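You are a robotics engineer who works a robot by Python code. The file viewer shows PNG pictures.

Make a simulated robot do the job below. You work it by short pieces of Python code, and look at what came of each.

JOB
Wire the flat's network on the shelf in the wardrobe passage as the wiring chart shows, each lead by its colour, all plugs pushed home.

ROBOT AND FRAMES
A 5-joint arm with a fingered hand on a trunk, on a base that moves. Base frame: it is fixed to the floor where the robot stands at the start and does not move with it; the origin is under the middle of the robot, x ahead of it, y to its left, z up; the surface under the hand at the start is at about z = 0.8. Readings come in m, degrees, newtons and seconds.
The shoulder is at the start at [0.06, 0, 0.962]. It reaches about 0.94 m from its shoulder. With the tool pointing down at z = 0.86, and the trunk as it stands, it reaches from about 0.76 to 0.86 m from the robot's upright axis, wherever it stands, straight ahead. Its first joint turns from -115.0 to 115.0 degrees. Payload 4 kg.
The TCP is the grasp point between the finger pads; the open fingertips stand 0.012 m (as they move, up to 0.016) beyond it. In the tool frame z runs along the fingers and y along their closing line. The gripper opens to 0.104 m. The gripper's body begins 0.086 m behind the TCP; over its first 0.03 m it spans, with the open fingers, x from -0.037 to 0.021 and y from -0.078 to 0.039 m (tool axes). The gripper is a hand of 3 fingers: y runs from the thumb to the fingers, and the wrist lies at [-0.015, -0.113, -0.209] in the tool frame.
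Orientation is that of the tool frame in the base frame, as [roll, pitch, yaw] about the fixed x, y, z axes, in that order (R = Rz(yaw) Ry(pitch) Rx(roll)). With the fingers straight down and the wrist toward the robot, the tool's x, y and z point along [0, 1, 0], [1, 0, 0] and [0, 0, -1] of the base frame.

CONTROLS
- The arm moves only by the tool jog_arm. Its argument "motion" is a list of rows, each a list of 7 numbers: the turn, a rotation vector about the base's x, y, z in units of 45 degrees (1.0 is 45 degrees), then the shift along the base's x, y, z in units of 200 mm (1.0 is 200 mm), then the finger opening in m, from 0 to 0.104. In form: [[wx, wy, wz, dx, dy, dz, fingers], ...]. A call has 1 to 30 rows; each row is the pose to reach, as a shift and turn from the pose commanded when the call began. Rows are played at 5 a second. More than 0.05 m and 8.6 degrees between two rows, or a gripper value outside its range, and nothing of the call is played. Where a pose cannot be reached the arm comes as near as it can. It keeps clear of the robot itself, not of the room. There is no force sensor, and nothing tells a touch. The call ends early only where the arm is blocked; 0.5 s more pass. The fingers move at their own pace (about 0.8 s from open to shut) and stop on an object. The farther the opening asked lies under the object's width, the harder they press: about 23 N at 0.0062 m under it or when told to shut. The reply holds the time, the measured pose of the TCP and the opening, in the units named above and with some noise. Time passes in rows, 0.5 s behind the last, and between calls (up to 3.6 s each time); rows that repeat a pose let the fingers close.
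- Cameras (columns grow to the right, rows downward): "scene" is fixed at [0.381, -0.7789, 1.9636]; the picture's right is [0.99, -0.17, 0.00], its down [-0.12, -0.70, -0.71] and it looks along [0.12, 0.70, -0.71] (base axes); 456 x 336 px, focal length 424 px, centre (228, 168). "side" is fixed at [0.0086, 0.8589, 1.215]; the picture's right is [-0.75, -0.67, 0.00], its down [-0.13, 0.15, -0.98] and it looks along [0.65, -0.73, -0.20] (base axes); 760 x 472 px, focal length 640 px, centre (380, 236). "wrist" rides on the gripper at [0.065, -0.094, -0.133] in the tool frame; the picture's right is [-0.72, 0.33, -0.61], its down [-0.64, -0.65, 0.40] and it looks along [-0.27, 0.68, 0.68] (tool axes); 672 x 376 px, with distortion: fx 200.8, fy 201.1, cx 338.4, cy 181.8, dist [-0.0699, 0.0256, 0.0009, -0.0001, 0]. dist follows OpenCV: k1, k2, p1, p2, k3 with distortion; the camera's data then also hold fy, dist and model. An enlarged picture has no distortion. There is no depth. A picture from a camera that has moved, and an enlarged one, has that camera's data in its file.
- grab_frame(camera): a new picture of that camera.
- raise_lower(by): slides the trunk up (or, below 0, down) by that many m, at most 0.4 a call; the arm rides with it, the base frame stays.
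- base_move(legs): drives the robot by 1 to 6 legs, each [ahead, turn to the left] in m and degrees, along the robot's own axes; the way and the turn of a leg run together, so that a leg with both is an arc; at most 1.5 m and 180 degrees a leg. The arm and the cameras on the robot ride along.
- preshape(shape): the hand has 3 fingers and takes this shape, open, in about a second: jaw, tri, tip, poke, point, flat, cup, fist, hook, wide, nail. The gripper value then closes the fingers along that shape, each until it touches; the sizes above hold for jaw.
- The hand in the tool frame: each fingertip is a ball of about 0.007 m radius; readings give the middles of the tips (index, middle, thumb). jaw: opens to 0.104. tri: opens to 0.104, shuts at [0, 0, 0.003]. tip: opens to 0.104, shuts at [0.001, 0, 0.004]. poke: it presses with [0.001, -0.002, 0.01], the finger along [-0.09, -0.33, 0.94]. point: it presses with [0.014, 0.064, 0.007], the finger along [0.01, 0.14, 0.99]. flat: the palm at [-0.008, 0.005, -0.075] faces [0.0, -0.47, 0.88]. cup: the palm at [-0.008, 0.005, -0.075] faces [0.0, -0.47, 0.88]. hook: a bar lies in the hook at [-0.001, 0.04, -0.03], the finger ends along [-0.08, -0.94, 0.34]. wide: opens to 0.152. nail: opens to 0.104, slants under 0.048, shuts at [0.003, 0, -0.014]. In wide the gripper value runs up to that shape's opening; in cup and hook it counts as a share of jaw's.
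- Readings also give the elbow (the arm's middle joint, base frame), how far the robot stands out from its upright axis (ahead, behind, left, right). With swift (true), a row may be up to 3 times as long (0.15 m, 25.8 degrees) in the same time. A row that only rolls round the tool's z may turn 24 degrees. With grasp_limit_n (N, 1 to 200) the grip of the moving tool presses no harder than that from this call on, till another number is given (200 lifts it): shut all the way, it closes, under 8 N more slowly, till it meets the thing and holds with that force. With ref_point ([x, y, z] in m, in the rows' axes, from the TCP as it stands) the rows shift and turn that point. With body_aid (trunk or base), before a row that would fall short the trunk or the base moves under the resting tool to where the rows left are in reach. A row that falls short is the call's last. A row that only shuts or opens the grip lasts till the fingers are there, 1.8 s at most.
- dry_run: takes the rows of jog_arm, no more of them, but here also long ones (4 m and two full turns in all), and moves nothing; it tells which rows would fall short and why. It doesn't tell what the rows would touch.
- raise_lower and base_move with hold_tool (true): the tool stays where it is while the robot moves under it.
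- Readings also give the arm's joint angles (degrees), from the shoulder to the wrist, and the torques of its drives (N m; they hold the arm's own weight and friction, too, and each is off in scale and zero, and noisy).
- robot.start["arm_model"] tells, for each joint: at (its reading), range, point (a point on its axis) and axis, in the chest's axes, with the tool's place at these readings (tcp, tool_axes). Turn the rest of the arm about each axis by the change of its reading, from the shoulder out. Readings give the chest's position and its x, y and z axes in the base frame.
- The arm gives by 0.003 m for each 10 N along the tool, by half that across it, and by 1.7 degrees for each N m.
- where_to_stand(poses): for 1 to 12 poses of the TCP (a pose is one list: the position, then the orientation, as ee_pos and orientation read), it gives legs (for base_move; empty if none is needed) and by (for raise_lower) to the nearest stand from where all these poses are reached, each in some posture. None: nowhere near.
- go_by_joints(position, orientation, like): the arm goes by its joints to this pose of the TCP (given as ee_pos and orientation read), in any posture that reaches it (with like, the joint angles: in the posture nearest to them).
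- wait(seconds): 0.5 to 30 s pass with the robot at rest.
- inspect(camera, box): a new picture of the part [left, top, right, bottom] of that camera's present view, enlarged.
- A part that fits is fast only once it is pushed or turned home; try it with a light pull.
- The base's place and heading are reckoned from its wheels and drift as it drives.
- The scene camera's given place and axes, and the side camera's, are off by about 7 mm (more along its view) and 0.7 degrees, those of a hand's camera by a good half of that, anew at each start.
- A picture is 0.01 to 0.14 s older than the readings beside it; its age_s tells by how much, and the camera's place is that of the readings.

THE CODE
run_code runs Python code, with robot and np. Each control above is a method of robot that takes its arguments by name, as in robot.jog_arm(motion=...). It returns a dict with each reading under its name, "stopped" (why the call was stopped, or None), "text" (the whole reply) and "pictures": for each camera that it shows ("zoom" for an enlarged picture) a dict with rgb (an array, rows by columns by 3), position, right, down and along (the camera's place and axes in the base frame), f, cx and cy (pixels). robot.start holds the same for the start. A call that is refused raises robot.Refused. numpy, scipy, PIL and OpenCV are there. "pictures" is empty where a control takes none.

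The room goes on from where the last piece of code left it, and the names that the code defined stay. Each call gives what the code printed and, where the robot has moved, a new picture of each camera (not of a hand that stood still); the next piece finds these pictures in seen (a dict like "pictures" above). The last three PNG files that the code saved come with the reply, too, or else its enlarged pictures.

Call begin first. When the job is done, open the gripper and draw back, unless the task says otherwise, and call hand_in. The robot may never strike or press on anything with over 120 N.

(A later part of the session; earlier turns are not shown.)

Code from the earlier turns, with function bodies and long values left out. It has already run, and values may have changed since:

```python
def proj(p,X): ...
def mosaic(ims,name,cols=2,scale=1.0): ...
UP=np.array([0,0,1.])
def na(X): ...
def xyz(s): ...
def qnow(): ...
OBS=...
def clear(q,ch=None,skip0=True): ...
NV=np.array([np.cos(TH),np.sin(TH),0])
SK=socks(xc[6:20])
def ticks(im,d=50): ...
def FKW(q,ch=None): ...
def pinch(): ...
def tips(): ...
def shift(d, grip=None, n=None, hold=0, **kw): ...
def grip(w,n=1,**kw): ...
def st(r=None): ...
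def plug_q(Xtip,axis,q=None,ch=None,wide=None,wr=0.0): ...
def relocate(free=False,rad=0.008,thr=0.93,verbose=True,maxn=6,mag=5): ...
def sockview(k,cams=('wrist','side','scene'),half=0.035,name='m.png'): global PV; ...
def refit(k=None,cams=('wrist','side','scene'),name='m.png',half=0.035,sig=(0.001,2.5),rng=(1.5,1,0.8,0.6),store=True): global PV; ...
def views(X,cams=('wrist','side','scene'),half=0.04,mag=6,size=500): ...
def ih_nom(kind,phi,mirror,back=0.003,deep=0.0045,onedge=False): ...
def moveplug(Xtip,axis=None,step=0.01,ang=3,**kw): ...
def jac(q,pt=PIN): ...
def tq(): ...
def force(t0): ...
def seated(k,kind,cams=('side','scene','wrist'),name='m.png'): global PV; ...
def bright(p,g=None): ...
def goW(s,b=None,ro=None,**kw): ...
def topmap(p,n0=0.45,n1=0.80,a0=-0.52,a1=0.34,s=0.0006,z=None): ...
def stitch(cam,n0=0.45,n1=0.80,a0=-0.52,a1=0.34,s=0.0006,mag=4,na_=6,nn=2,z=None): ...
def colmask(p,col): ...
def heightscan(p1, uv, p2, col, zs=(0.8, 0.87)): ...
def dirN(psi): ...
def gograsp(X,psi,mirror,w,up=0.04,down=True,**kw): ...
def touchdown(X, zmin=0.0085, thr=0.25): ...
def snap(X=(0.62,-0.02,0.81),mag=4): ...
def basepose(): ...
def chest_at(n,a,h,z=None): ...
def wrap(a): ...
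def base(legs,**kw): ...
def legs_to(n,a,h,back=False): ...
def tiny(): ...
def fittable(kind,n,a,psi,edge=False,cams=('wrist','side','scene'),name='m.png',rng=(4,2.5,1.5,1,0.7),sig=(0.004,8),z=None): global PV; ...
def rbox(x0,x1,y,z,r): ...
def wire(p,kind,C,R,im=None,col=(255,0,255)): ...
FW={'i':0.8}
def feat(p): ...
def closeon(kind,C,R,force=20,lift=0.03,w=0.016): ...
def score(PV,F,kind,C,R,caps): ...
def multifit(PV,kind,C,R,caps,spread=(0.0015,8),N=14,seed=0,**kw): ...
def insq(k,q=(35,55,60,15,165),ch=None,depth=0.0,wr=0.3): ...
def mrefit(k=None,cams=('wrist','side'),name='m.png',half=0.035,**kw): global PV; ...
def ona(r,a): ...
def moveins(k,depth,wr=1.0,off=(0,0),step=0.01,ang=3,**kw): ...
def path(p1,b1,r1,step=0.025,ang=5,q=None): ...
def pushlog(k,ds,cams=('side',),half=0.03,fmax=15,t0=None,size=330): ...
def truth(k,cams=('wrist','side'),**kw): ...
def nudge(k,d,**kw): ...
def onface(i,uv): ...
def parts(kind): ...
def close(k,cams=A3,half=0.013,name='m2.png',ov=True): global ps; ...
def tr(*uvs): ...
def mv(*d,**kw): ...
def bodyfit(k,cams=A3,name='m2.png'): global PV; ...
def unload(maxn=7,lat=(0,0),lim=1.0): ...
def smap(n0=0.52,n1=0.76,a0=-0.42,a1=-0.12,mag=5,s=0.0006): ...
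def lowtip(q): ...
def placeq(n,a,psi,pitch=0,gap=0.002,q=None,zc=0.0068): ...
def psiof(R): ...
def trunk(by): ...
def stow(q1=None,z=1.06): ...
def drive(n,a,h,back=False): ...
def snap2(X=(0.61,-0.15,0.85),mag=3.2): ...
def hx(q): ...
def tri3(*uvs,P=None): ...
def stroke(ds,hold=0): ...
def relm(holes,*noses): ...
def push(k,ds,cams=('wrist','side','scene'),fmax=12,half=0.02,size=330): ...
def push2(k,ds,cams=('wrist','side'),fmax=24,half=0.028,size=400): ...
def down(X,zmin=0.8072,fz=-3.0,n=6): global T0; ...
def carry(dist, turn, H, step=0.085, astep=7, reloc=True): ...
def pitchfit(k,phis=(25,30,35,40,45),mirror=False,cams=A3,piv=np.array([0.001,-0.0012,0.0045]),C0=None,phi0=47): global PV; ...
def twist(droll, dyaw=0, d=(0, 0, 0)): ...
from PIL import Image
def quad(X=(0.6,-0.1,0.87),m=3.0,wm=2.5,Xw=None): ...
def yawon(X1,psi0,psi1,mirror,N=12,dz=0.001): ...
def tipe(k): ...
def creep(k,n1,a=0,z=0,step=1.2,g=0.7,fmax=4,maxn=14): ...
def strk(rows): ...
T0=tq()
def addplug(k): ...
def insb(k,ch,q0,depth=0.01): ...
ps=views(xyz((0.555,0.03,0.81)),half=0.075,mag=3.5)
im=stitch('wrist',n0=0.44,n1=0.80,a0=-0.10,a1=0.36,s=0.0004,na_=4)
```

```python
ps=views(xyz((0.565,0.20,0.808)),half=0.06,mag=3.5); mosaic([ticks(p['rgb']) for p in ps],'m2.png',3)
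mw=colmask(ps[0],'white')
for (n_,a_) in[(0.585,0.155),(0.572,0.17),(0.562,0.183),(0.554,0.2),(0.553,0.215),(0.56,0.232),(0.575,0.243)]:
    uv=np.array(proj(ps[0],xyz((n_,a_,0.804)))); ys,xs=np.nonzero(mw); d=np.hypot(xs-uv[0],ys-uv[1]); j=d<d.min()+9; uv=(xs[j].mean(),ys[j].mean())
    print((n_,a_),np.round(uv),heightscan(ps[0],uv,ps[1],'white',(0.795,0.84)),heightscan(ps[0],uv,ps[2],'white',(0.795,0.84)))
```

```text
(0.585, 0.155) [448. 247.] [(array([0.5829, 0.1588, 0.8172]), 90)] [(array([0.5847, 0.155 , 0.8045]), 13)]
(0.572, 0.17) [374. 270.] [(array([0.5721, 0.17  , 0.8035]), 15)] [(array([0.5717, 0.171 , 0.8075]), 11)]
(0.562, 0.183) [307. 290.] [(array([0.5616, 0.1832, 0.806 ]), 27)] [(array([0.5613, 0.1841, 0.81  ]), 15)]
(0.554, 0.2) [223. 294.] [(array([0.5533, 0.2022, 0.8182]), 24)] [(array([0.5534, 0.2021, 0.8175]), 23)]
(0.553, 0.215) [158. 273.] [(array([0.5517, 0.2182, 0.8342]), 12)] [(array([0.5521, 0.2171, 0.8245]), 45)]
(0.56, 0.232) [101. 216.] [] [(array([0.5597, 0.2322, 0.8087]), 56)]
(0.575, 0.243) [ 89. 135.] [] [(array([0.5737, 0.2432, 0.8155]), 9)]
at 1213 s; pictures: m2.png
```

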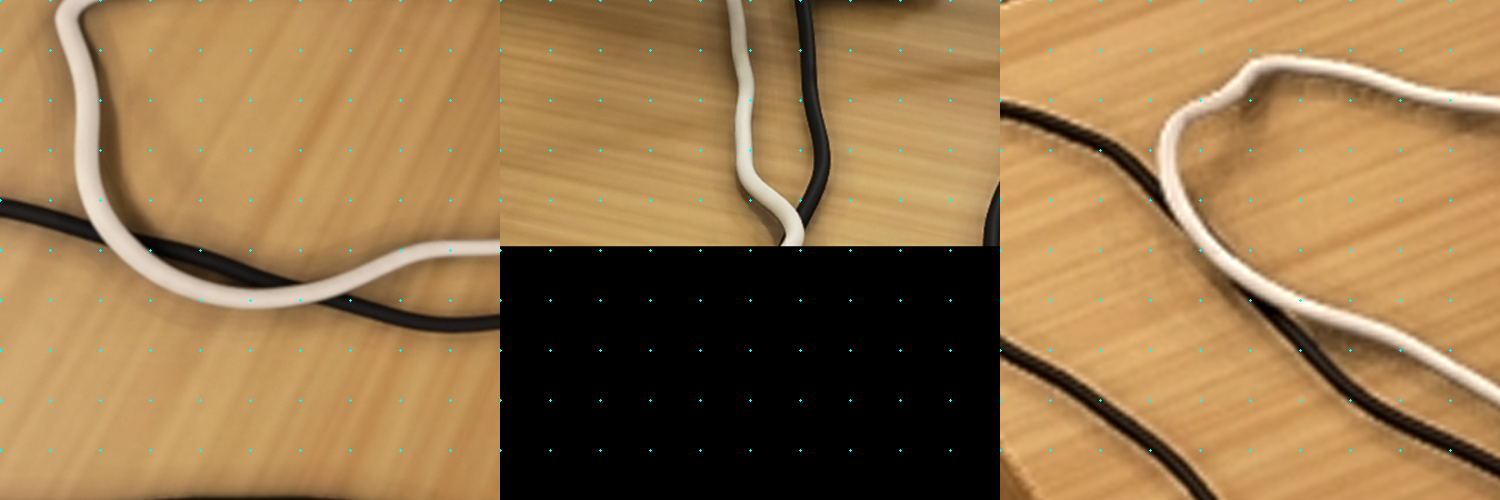

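```python
X=xyz((0.5548,0.198,0.8135))
gograsp(X,-80,True,0.017,up=0.045); relocate(thr=0.86); shift(X-pinch(),n=4); shift(X-pinch(),n=2); print(tips())
ps=views(X,half=0.03); a=[ticks(p['rgb']) for p in ps]
grip(0.012,2); grip(0.0,grasp_limit_n=8); st(); shift(UP*0.02+NV*0.008,n=4)
ps=views(pinch(),half=0.03); mosaic(a+[ticks(p['rgb']) for p in ps],'m.png',3)
```

```text
q [ 40.4  36.8 132.8 -31.4 -33. ] phi 21.3 err 0.00 (np.float64(0.0383), 'h1', 'shelf')
reloc ['B9', 'B12'] d(n,a,z) mm [-0.3  0.5 -0.4] rot [-0.02  0.01  0.01] res mm 0.03
[[0.5701 0.2005 0.8136]
 [0.5389 0.1949 0.8144]]
pinch [0.5551 0.197  0.813 ] w 0.0095 tips [[1.0, 9.2, 2.8], [1.5, -8.5, 1.9]] tq [ -0.22 -10.3   -3.48  -0.79   0.01]
at 1221 s; pictures: scene, wrist, side, m.png
```

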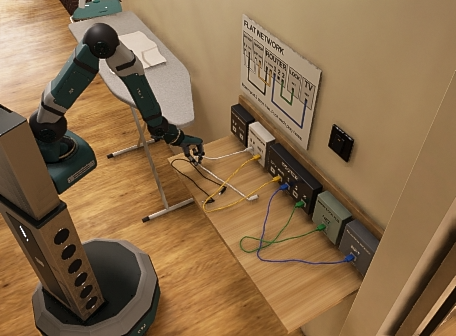

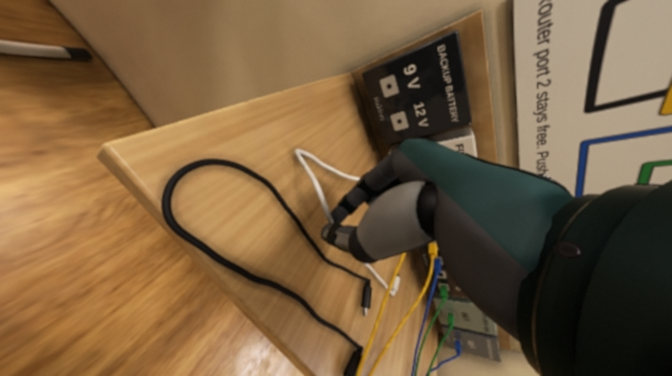

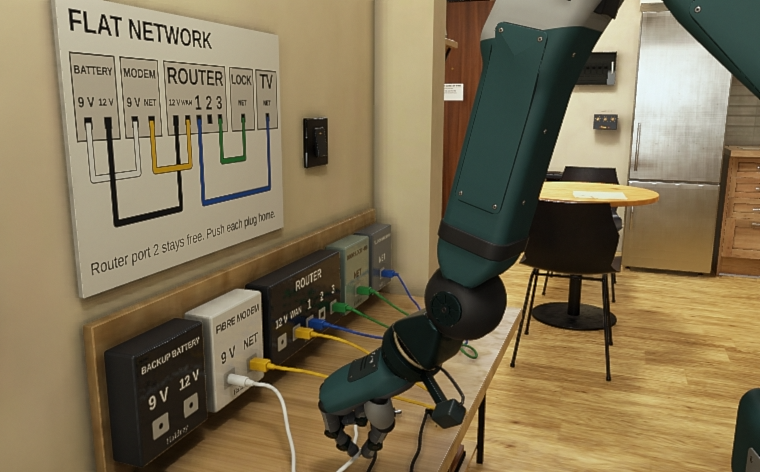

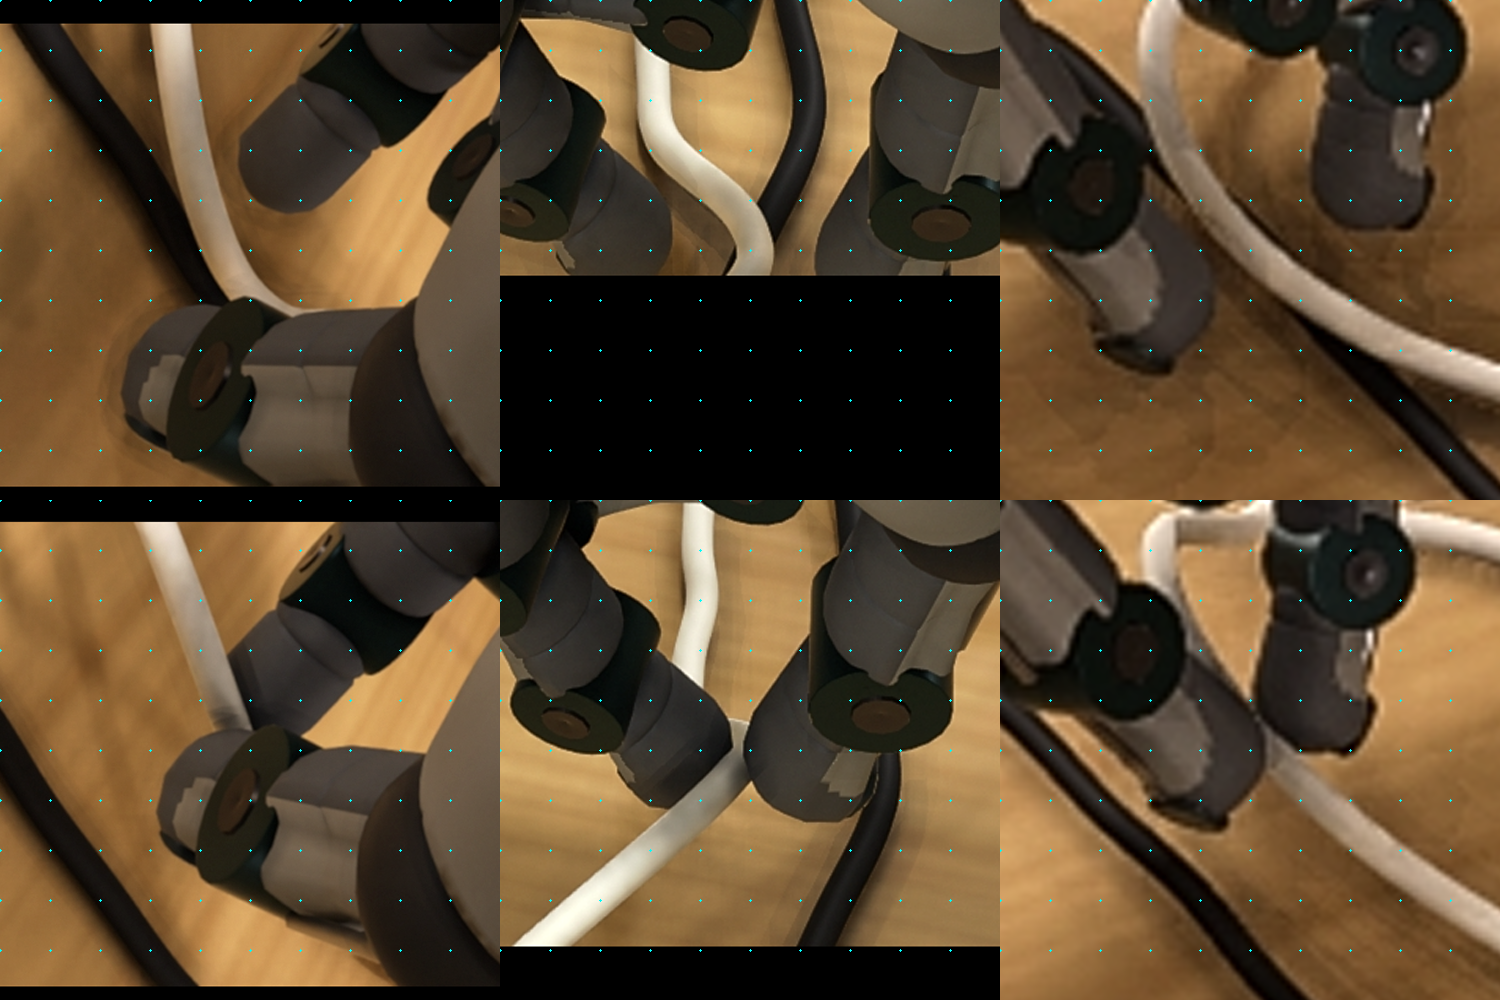

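```python
goW((0.61,0.22,0.88),55,-15,step=0.012); goW((0.65,0.29,0.91),60,-5,step=0.012); print(clear(qnow())); a=quad((0.64,0.1,0.84),2.8,1.8)
goW((0.675,0.325,0.96),62,0,step=0.012); print(clear(qnow())); b=quad((0.64,0.12,0.84),2.8,1.8); mosaic(a+b,'m.png',3,0.8); st()
```

```text
(np.float64(0.0702), 'h4', 'dev')
(np.float64(0.0683), 'h1', 'dev')
pinch [0.6742 0.3235 0.9563] w 0.0081 tips [[1.4, 9.0, 3.1], [1.5, -8.5, 1.9]] tq [ -0.76 -11.67  -7.7   -0.6    0.02]
at 1226 s; pictures: scene, wrist, side, m.png
```

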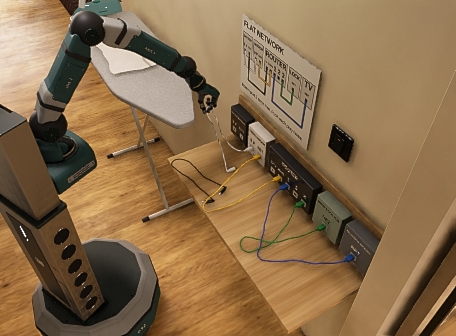

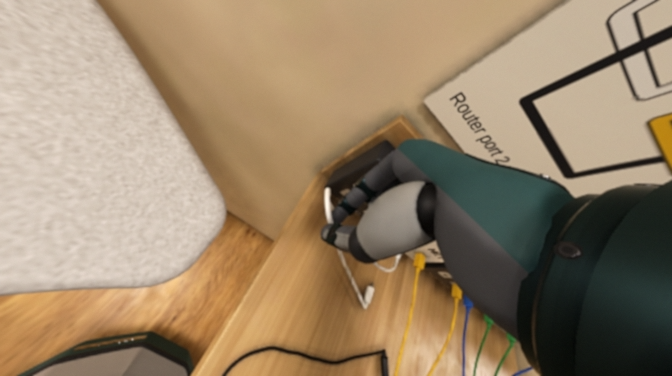

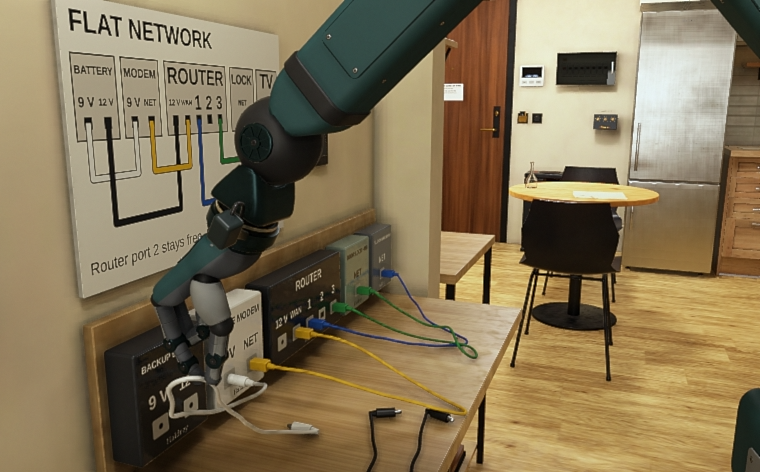

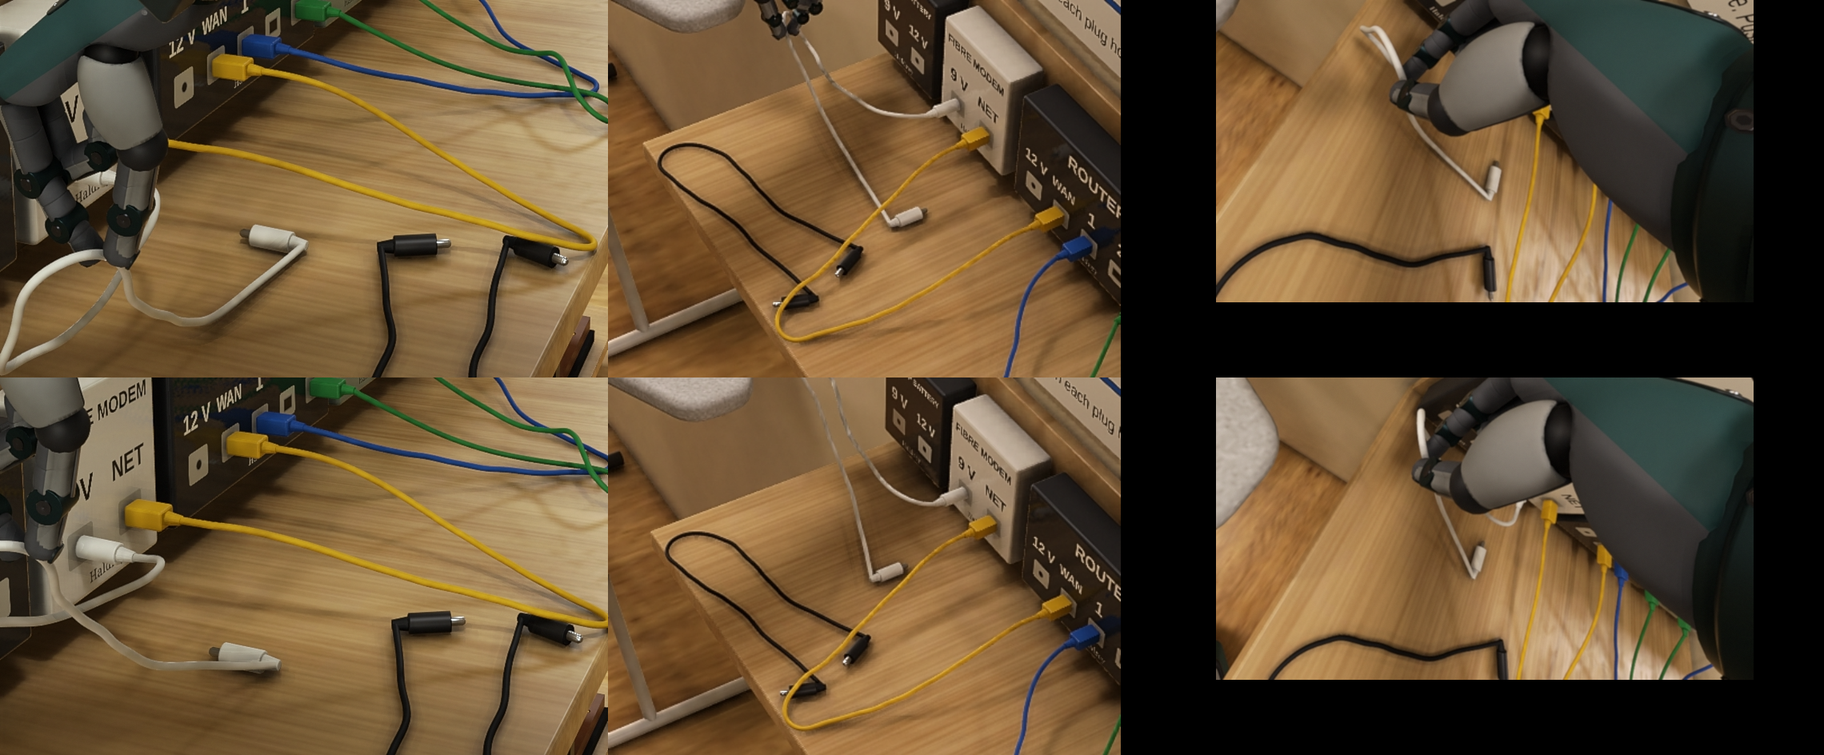

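```python
goW((0.665,0.315,1.0),70,50,step=0.012,ang=6); print(clear(qnow())); a=quad((0.66,0.2,0.88),2.4,1.8)
goW((0.66,0.315,1.04),72,70,step=0.01,ang=6); print(clear(qnow())); b=quad((0.66,0.2,0.88),2.4,1.8); mosaic(a+b,'m.png',3,0.8); st()
```

```text
(np.float64(0.1037), 'h1', 'dev')
(np.float64(0.1278), 'h8', 'wall')
pinch [0.6596 0.3191 1.036 ] w 0.008 tips [[1.4, 9.0, 3.1], [-0.1, -8.2, 2.4]] tq [-0.12 -9.92 -9.16 -0.49 -0.07]
at 1231 s; pictures: scene, wrist, side, m.png
```

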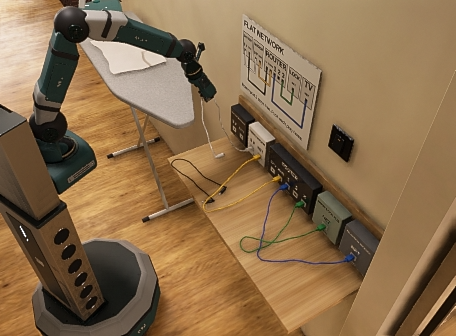

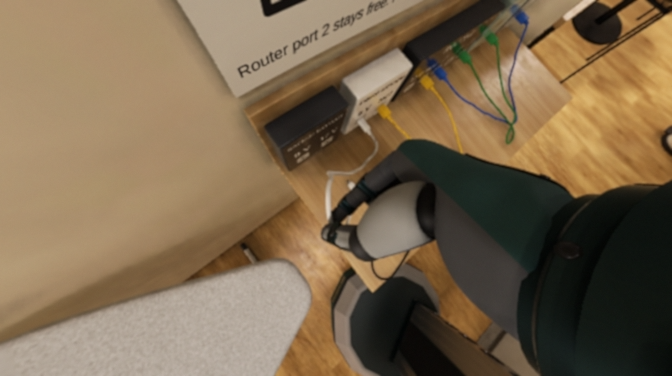

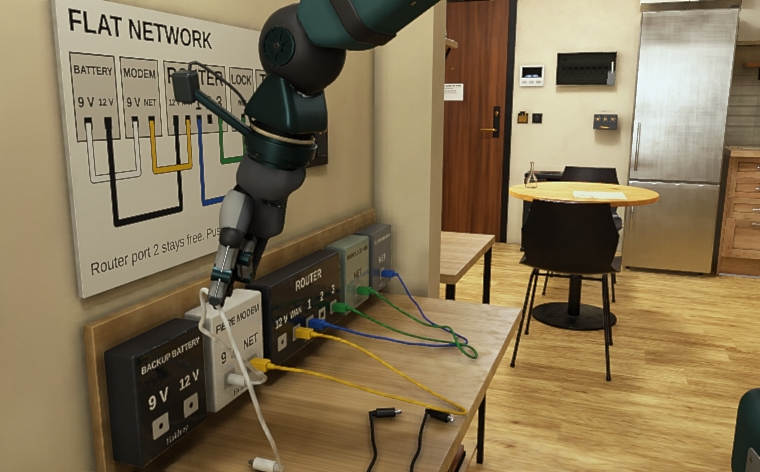

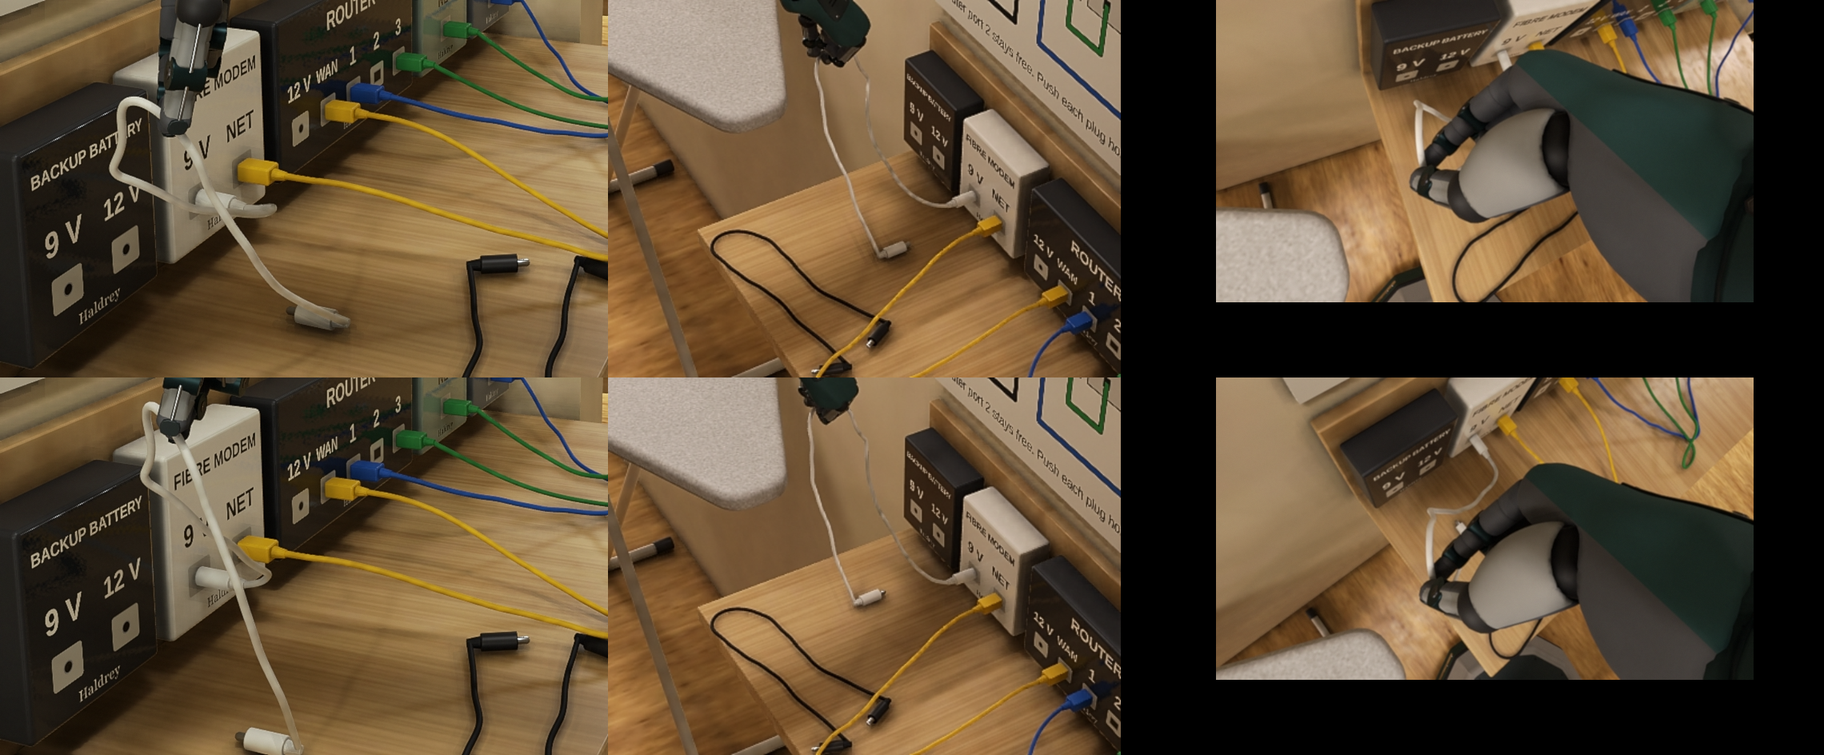

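```python
goW((0.60,0.28,1.02),75,90,step=0.012,ang=6); goW((0.55,0.245,0.97),78,110,step=0.012,ang=6); print(clear(qnow()),qnow()); a=quad((0.62,0.2,0.86),2.4,1.5)
goW((0.52,0.22,0.91),78,120,step=0.01,ang=6); print(clear(qnow()),qnow()); b=quad((0.62,0.2,0.86),2.4,1.5); mosaic(a+b,'m.png',3,0.8); st()
```

```text
(np.float64(0.1661), 'h1', 'shelf') [ 39.4  11.9 126.1  30.2 110.2]
(np.float64(0.1043), 'h1', 'shelf') [ 43.   17.3 132.8  17.8 120.1]
pinch [0.523  0.2213 0.9078] w 0.0065 tips [[1.2, 8.1, 3.0], [-0.1, -6.9, 2.5]] tq [ 0.34 -7.81 -5.34 -0.27 -0.05]
at 1237 s; pictures: scene, wrist, side, m.png
```

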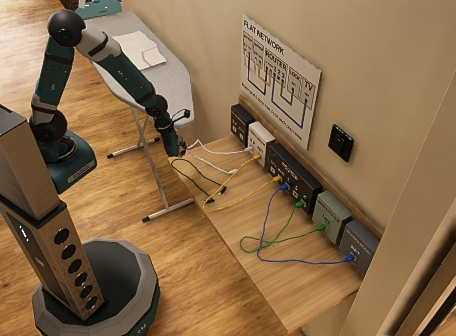

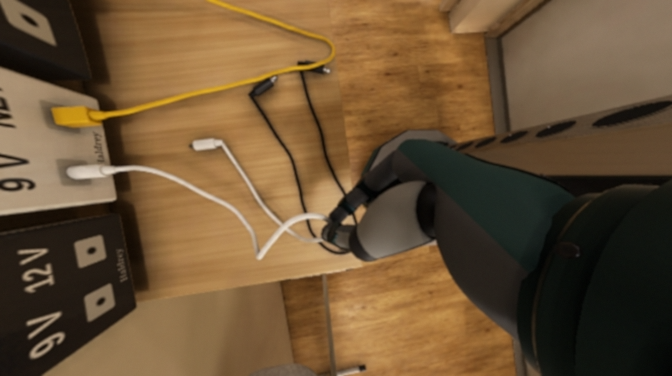

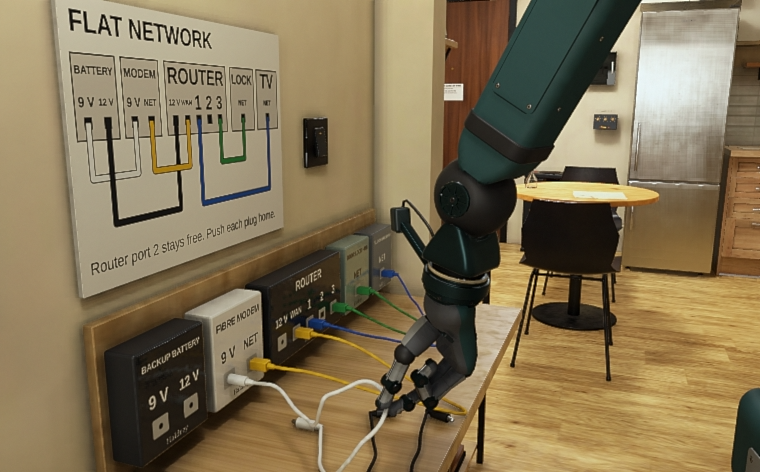

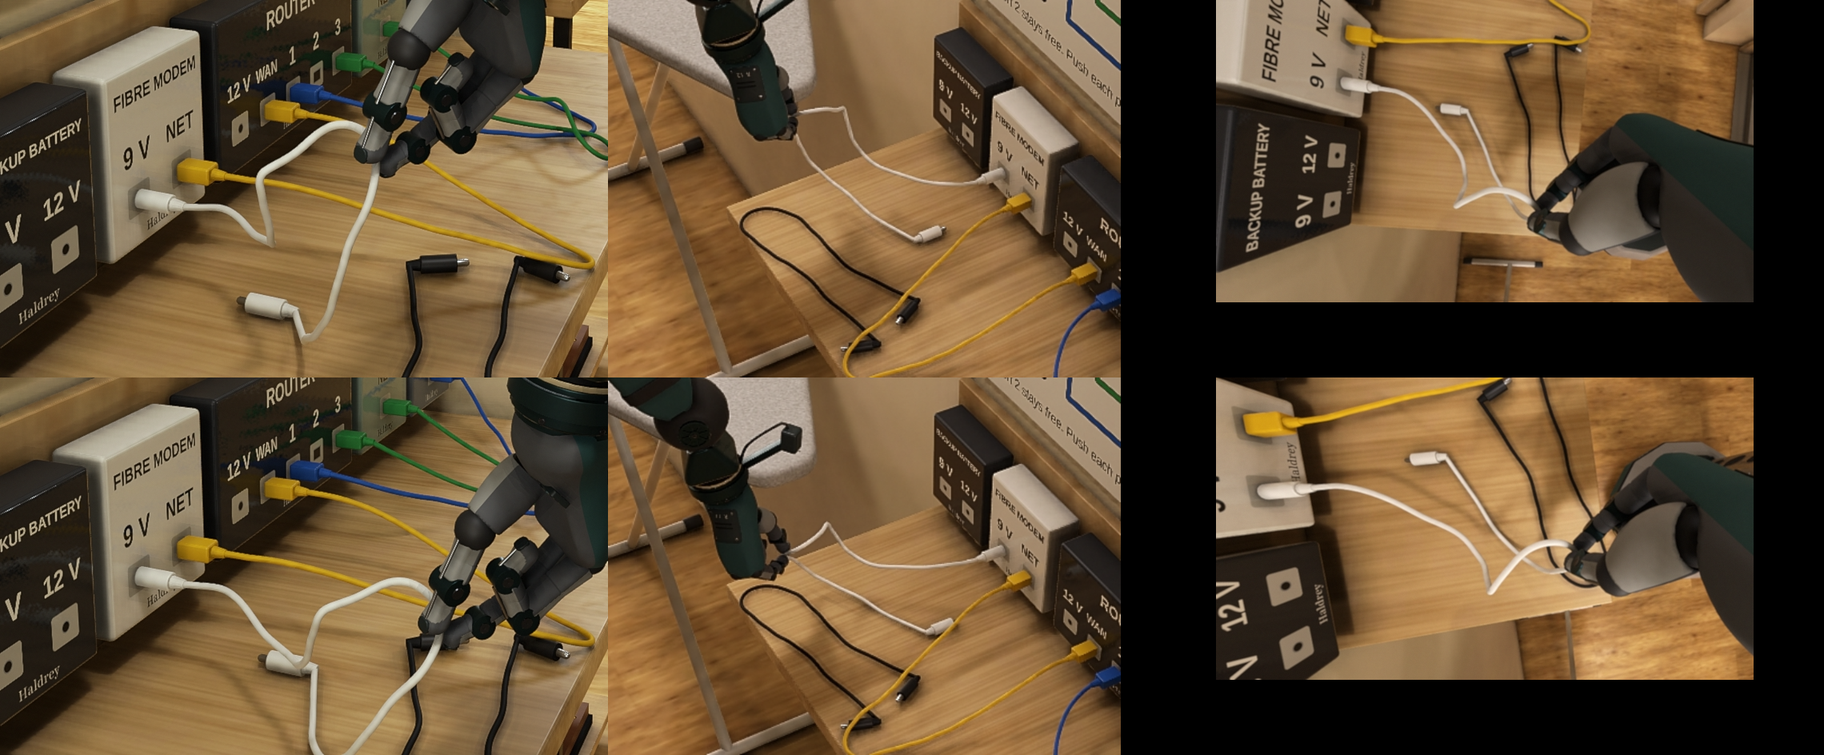

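```python
goW((0.53,0.29,0.90),72,70,step=0.01,ang=6); print(clear(qnow()),qnow()); a=quad((0.62,0.2,0.86),2.4,1.5)
goW((0.535,0.31,0.865),68,40,step=0.008,ang=6); print(clear(qnow()),qnow()); b=quad((0.62,0.2,0.86),2.4,1.5); mosaic(a+b,'m.png',3,0.8); st()
```

```text
(np.float64(0.0987), 'h2', 'iron') [ 35.6  19.3 132.6  10.2  69.7]
(np.float64(0.072), 'h2', 'iron') [ 32.2  24.7 131.8   1.4  40.1]
pinch [0.5333 0.3127 0.8639] w 0.0065 tips [[1.2, 8.1, 3.0], [-0.1, -6.9, 2.5]] tq [-0.64 -9.51 -4.26 -0.53 -0.02]
at 1241 s; pictures: scene, wrist, side, m.png
```

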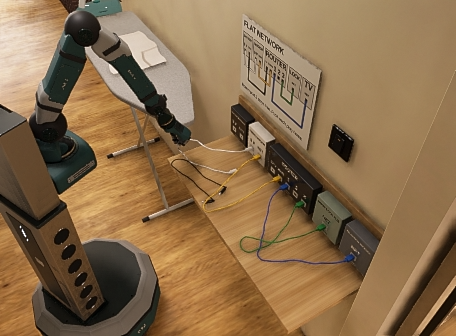

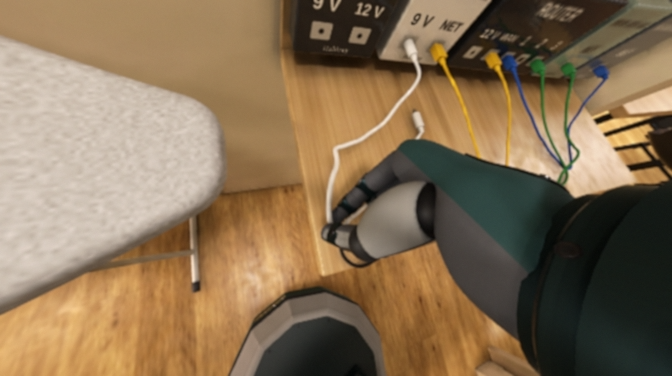

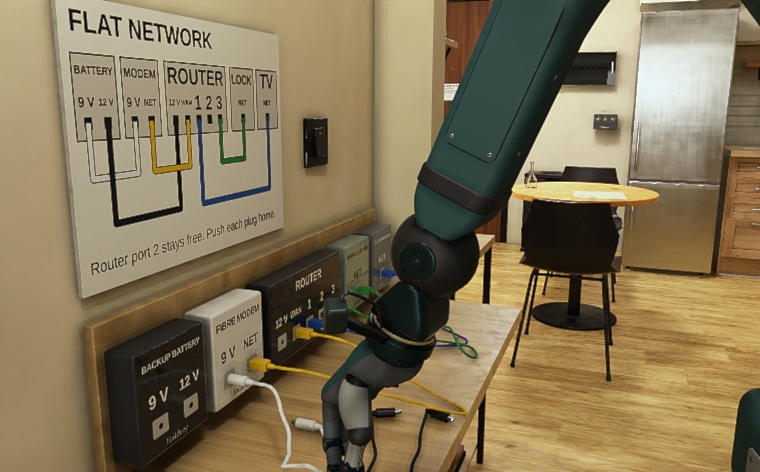

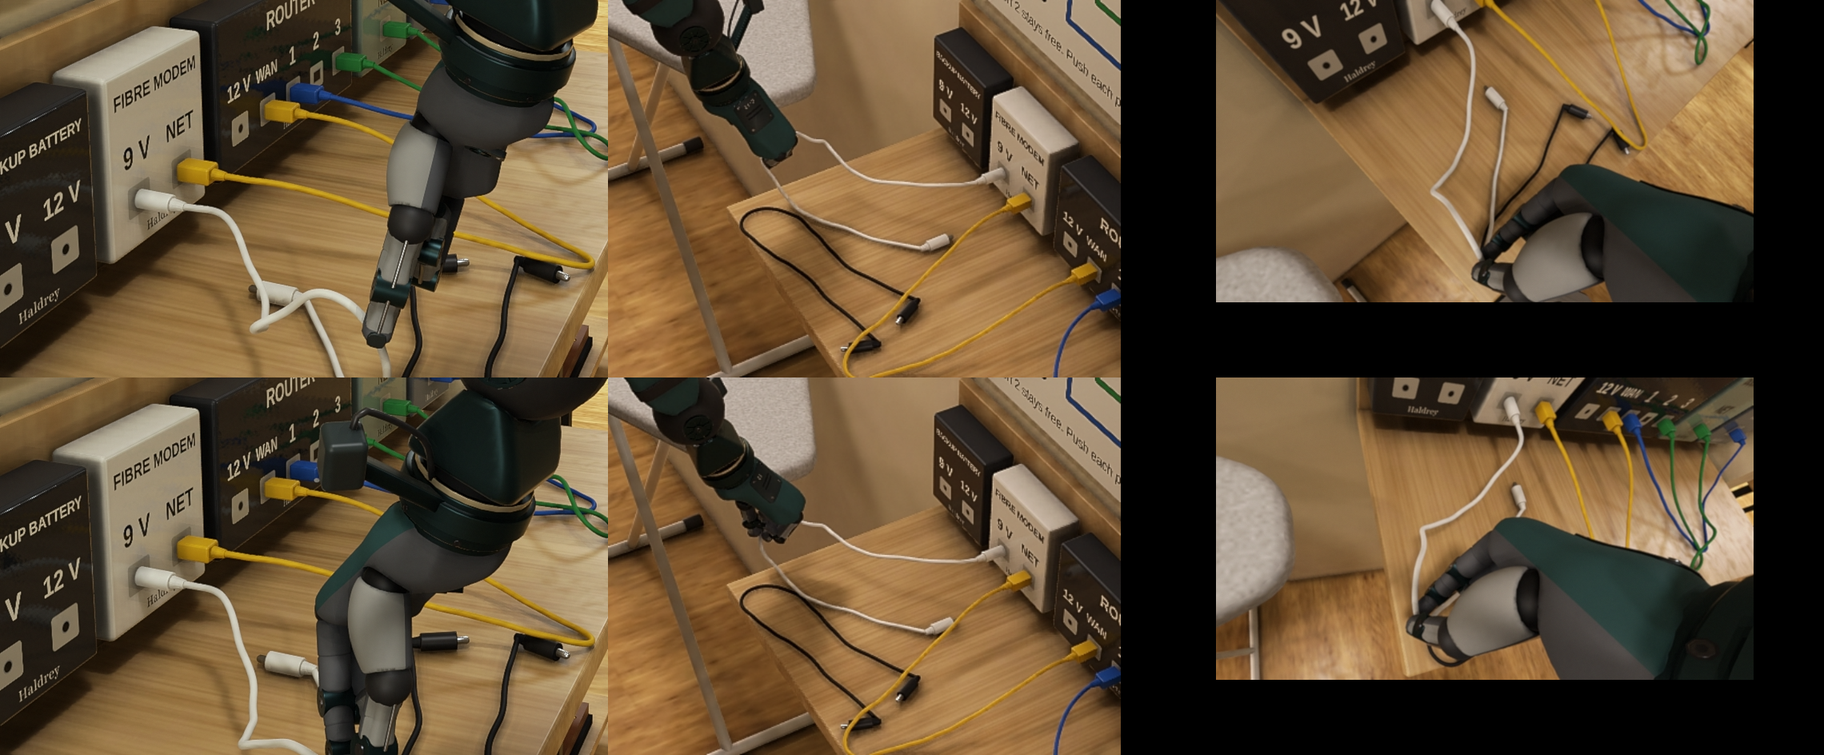

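```python
grip(0.010,3); grip(0.026,2); shift(UP*0.03,n=3); goW((0.56,0.2,0.97),66,0,step=0.02); robot.wait(seconds=1); relocate(thr=0.86)
im=stitch('wrist',n0=0.44,n1=0.80,a0=-0.10,a1=0.36,s=0.0005,na_=4); Image.fromarray(np.asarray(im)).save('top.png'); mosaic(quad((0.62,0.15,0.84),2.6,1.5),'m.png',3,0.8)
```

```text
reloc ['B9', 'B12'] d(n,a,z) mm [ 1.5 -1.1  1.3] rot [ 0.03 -0.05 -0.01] res mm 0.03
at 1248 s; pictures: scene, wrist, side, top.png, m.png
```

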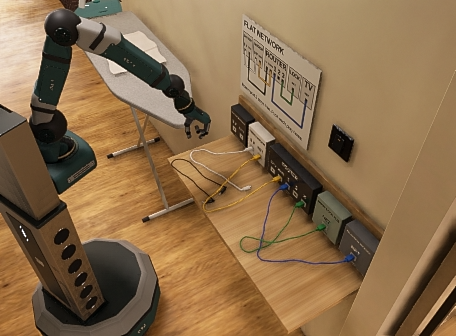

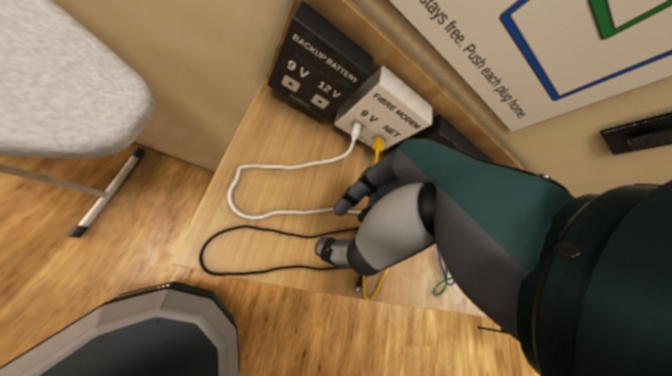

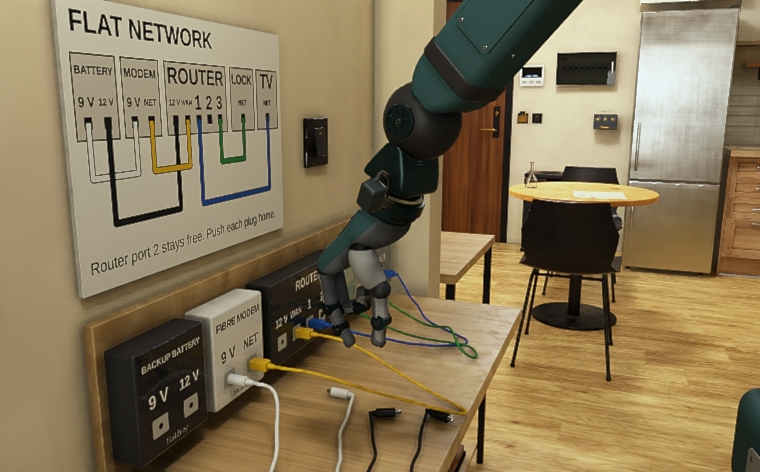

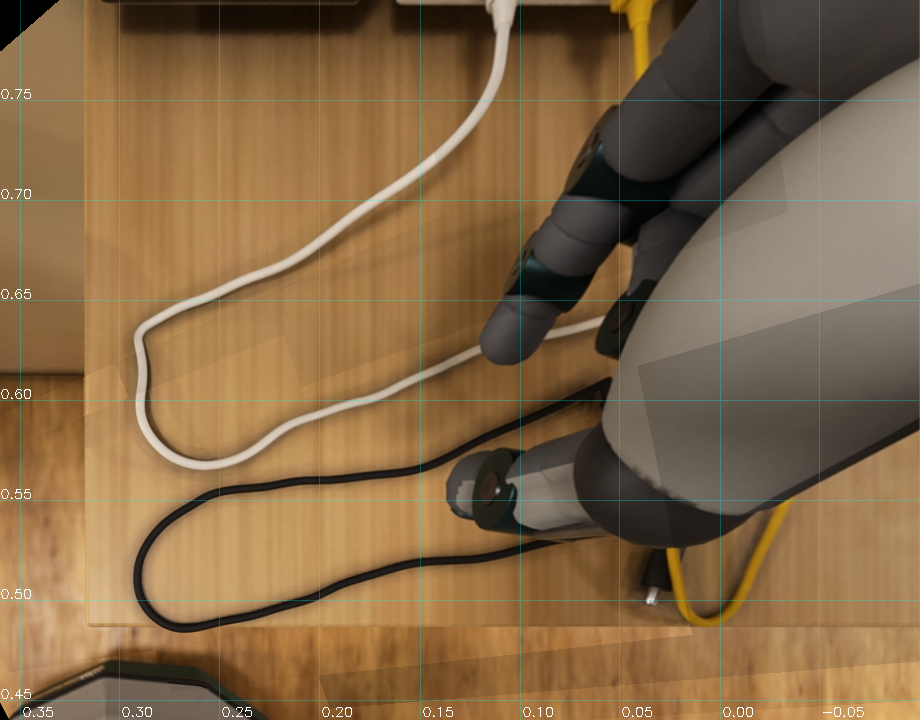

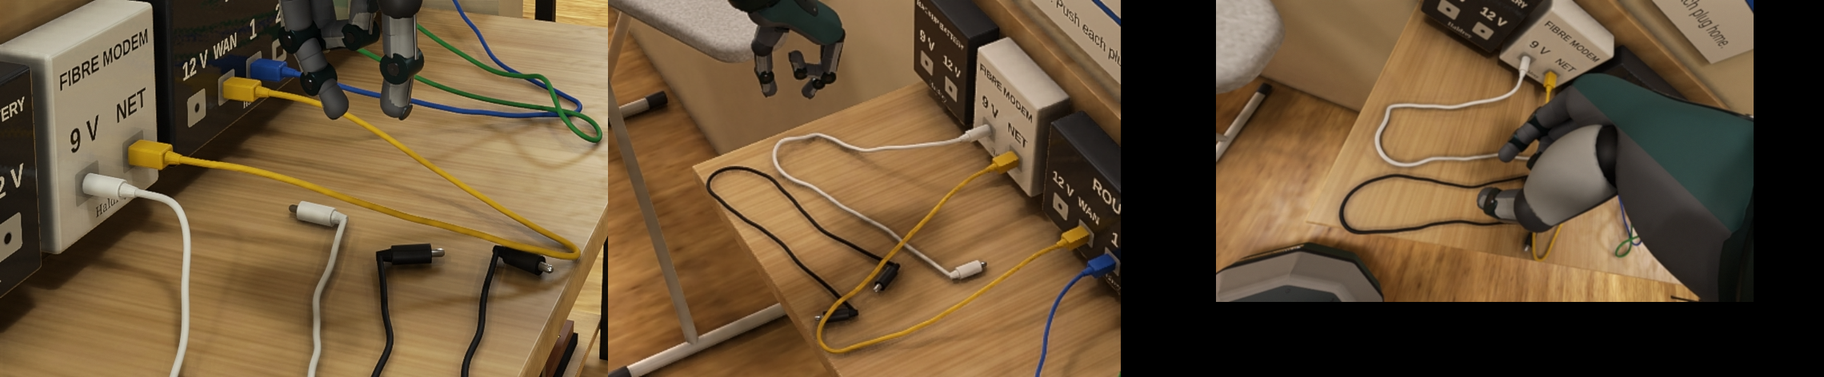

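```python
goW((0.55,0.10,0.90),55,-25,step=0.02); relocate(thr=0.86)
X=xyz((0.5325,0.072,0.8072))
gograsp(X,-88,True,0.014,up=0.04); relocate(thr=0.86)
ps=views(xyz((0.533,0.06,0.803)),half=0.04); mosaic([ticks(p['rgb']) for p in ps],'m2.png',3); print(tips())
for p in ps: print(np.round(proj(p,xyz((0.5325,0.072,0.801)))))
```

```text
reloc ['B12'] d(n,a,z) mm [ 0.1  0.6 -0.4] rot [0.01 0.03 0.01] res mm 0.0
q [ 54.8  40.3 129.  -34.6 -41.8] phi 28.3 err 0.00 (np.float64(0.0323), 'h1', 'shelf')
no socket seen
[[0.547  0.0733 0.8188]
 [0.5186 0.0725 0.8202]]
[209. 202.]
[231. 297.]
[212. 211.]
at 1253 s; pictures: scene, wrist, side, m2.png
```

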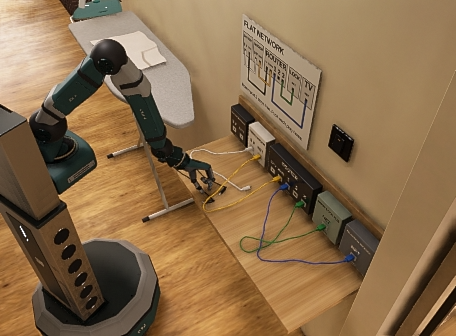

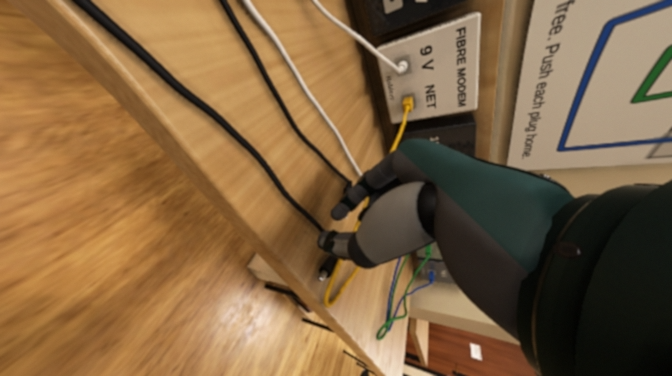

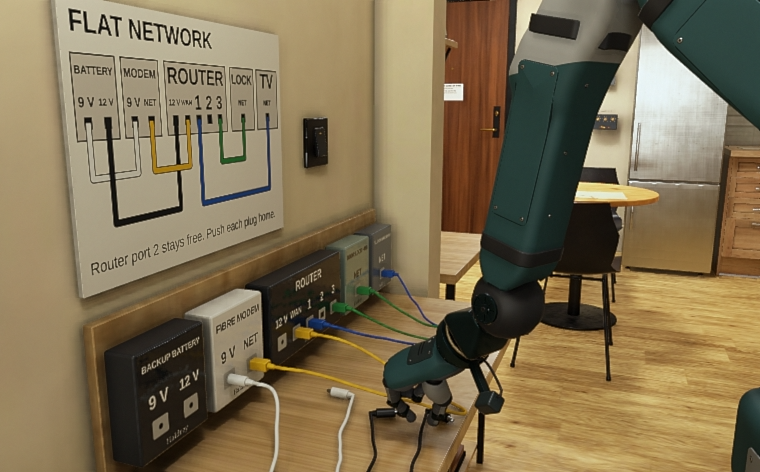

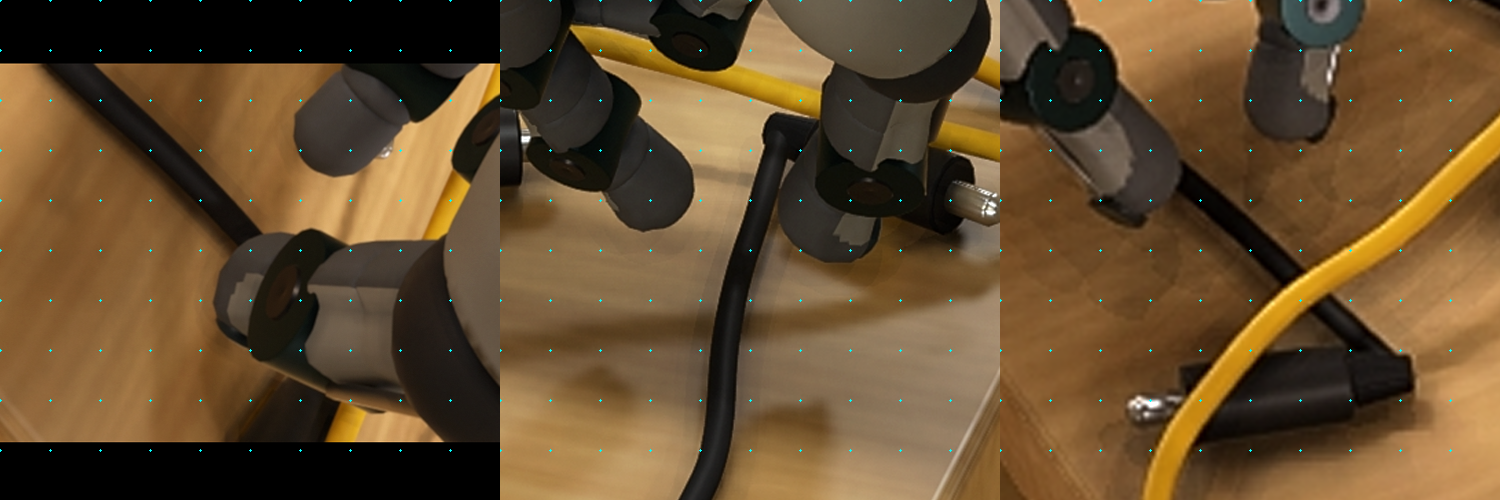

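```python
down(X,zmin=0.8066)
grip(0.011,2); grip(0.0,grasp_limit_n=6); st(); a=views(xyz((0.535,0.06,0.805)),half=0.05)
shift(xyz((0.018,0.022,0.0003)),n=6); print(np.round(force(T0),1)); st()
b=views(xyz((0.535,0.06,0.805)),half=0.05); mosaic(a+b,'m.png',3)
```

```text
[0.5326 0.0717 0.8123] [ 0.7 -0.4 -1.1]
[0.5333 0.0727 0.8104] [ 0.4 -0.3 -0.7]
[0.5325 0.0709 0.8097] [ 0.5 -1.2 -1. ]
[0.5305 0.0713 0.8084] [-1.3  0.9  1.2]
[0.5338 0.0723 0.8081] [-0.6  0.6 -1.6]
[0.53   0.073  0.8079] [-3.4  2.6 -2. ]
pinch [0.5322 0.0722 0.8082] w 0.0001 tips [[1.0, 7.3, 4.1], [0.5, -4.0, 3.0]] tq [ 1.03 -7.94  0.17  0.89  0.  ] 
[ 1.4  2.8 -5. ]
pinch [0.5491 0.0939 0.8079] w 0.0001 tips [[1.7, 4.2, 2.9], [0.2, -2.9, 2.4]] tq [-1.66 -8.89 -2.8  -0.12  0.2 ]
at 1262 s; pictures: scene, wrist, side, m.png
```

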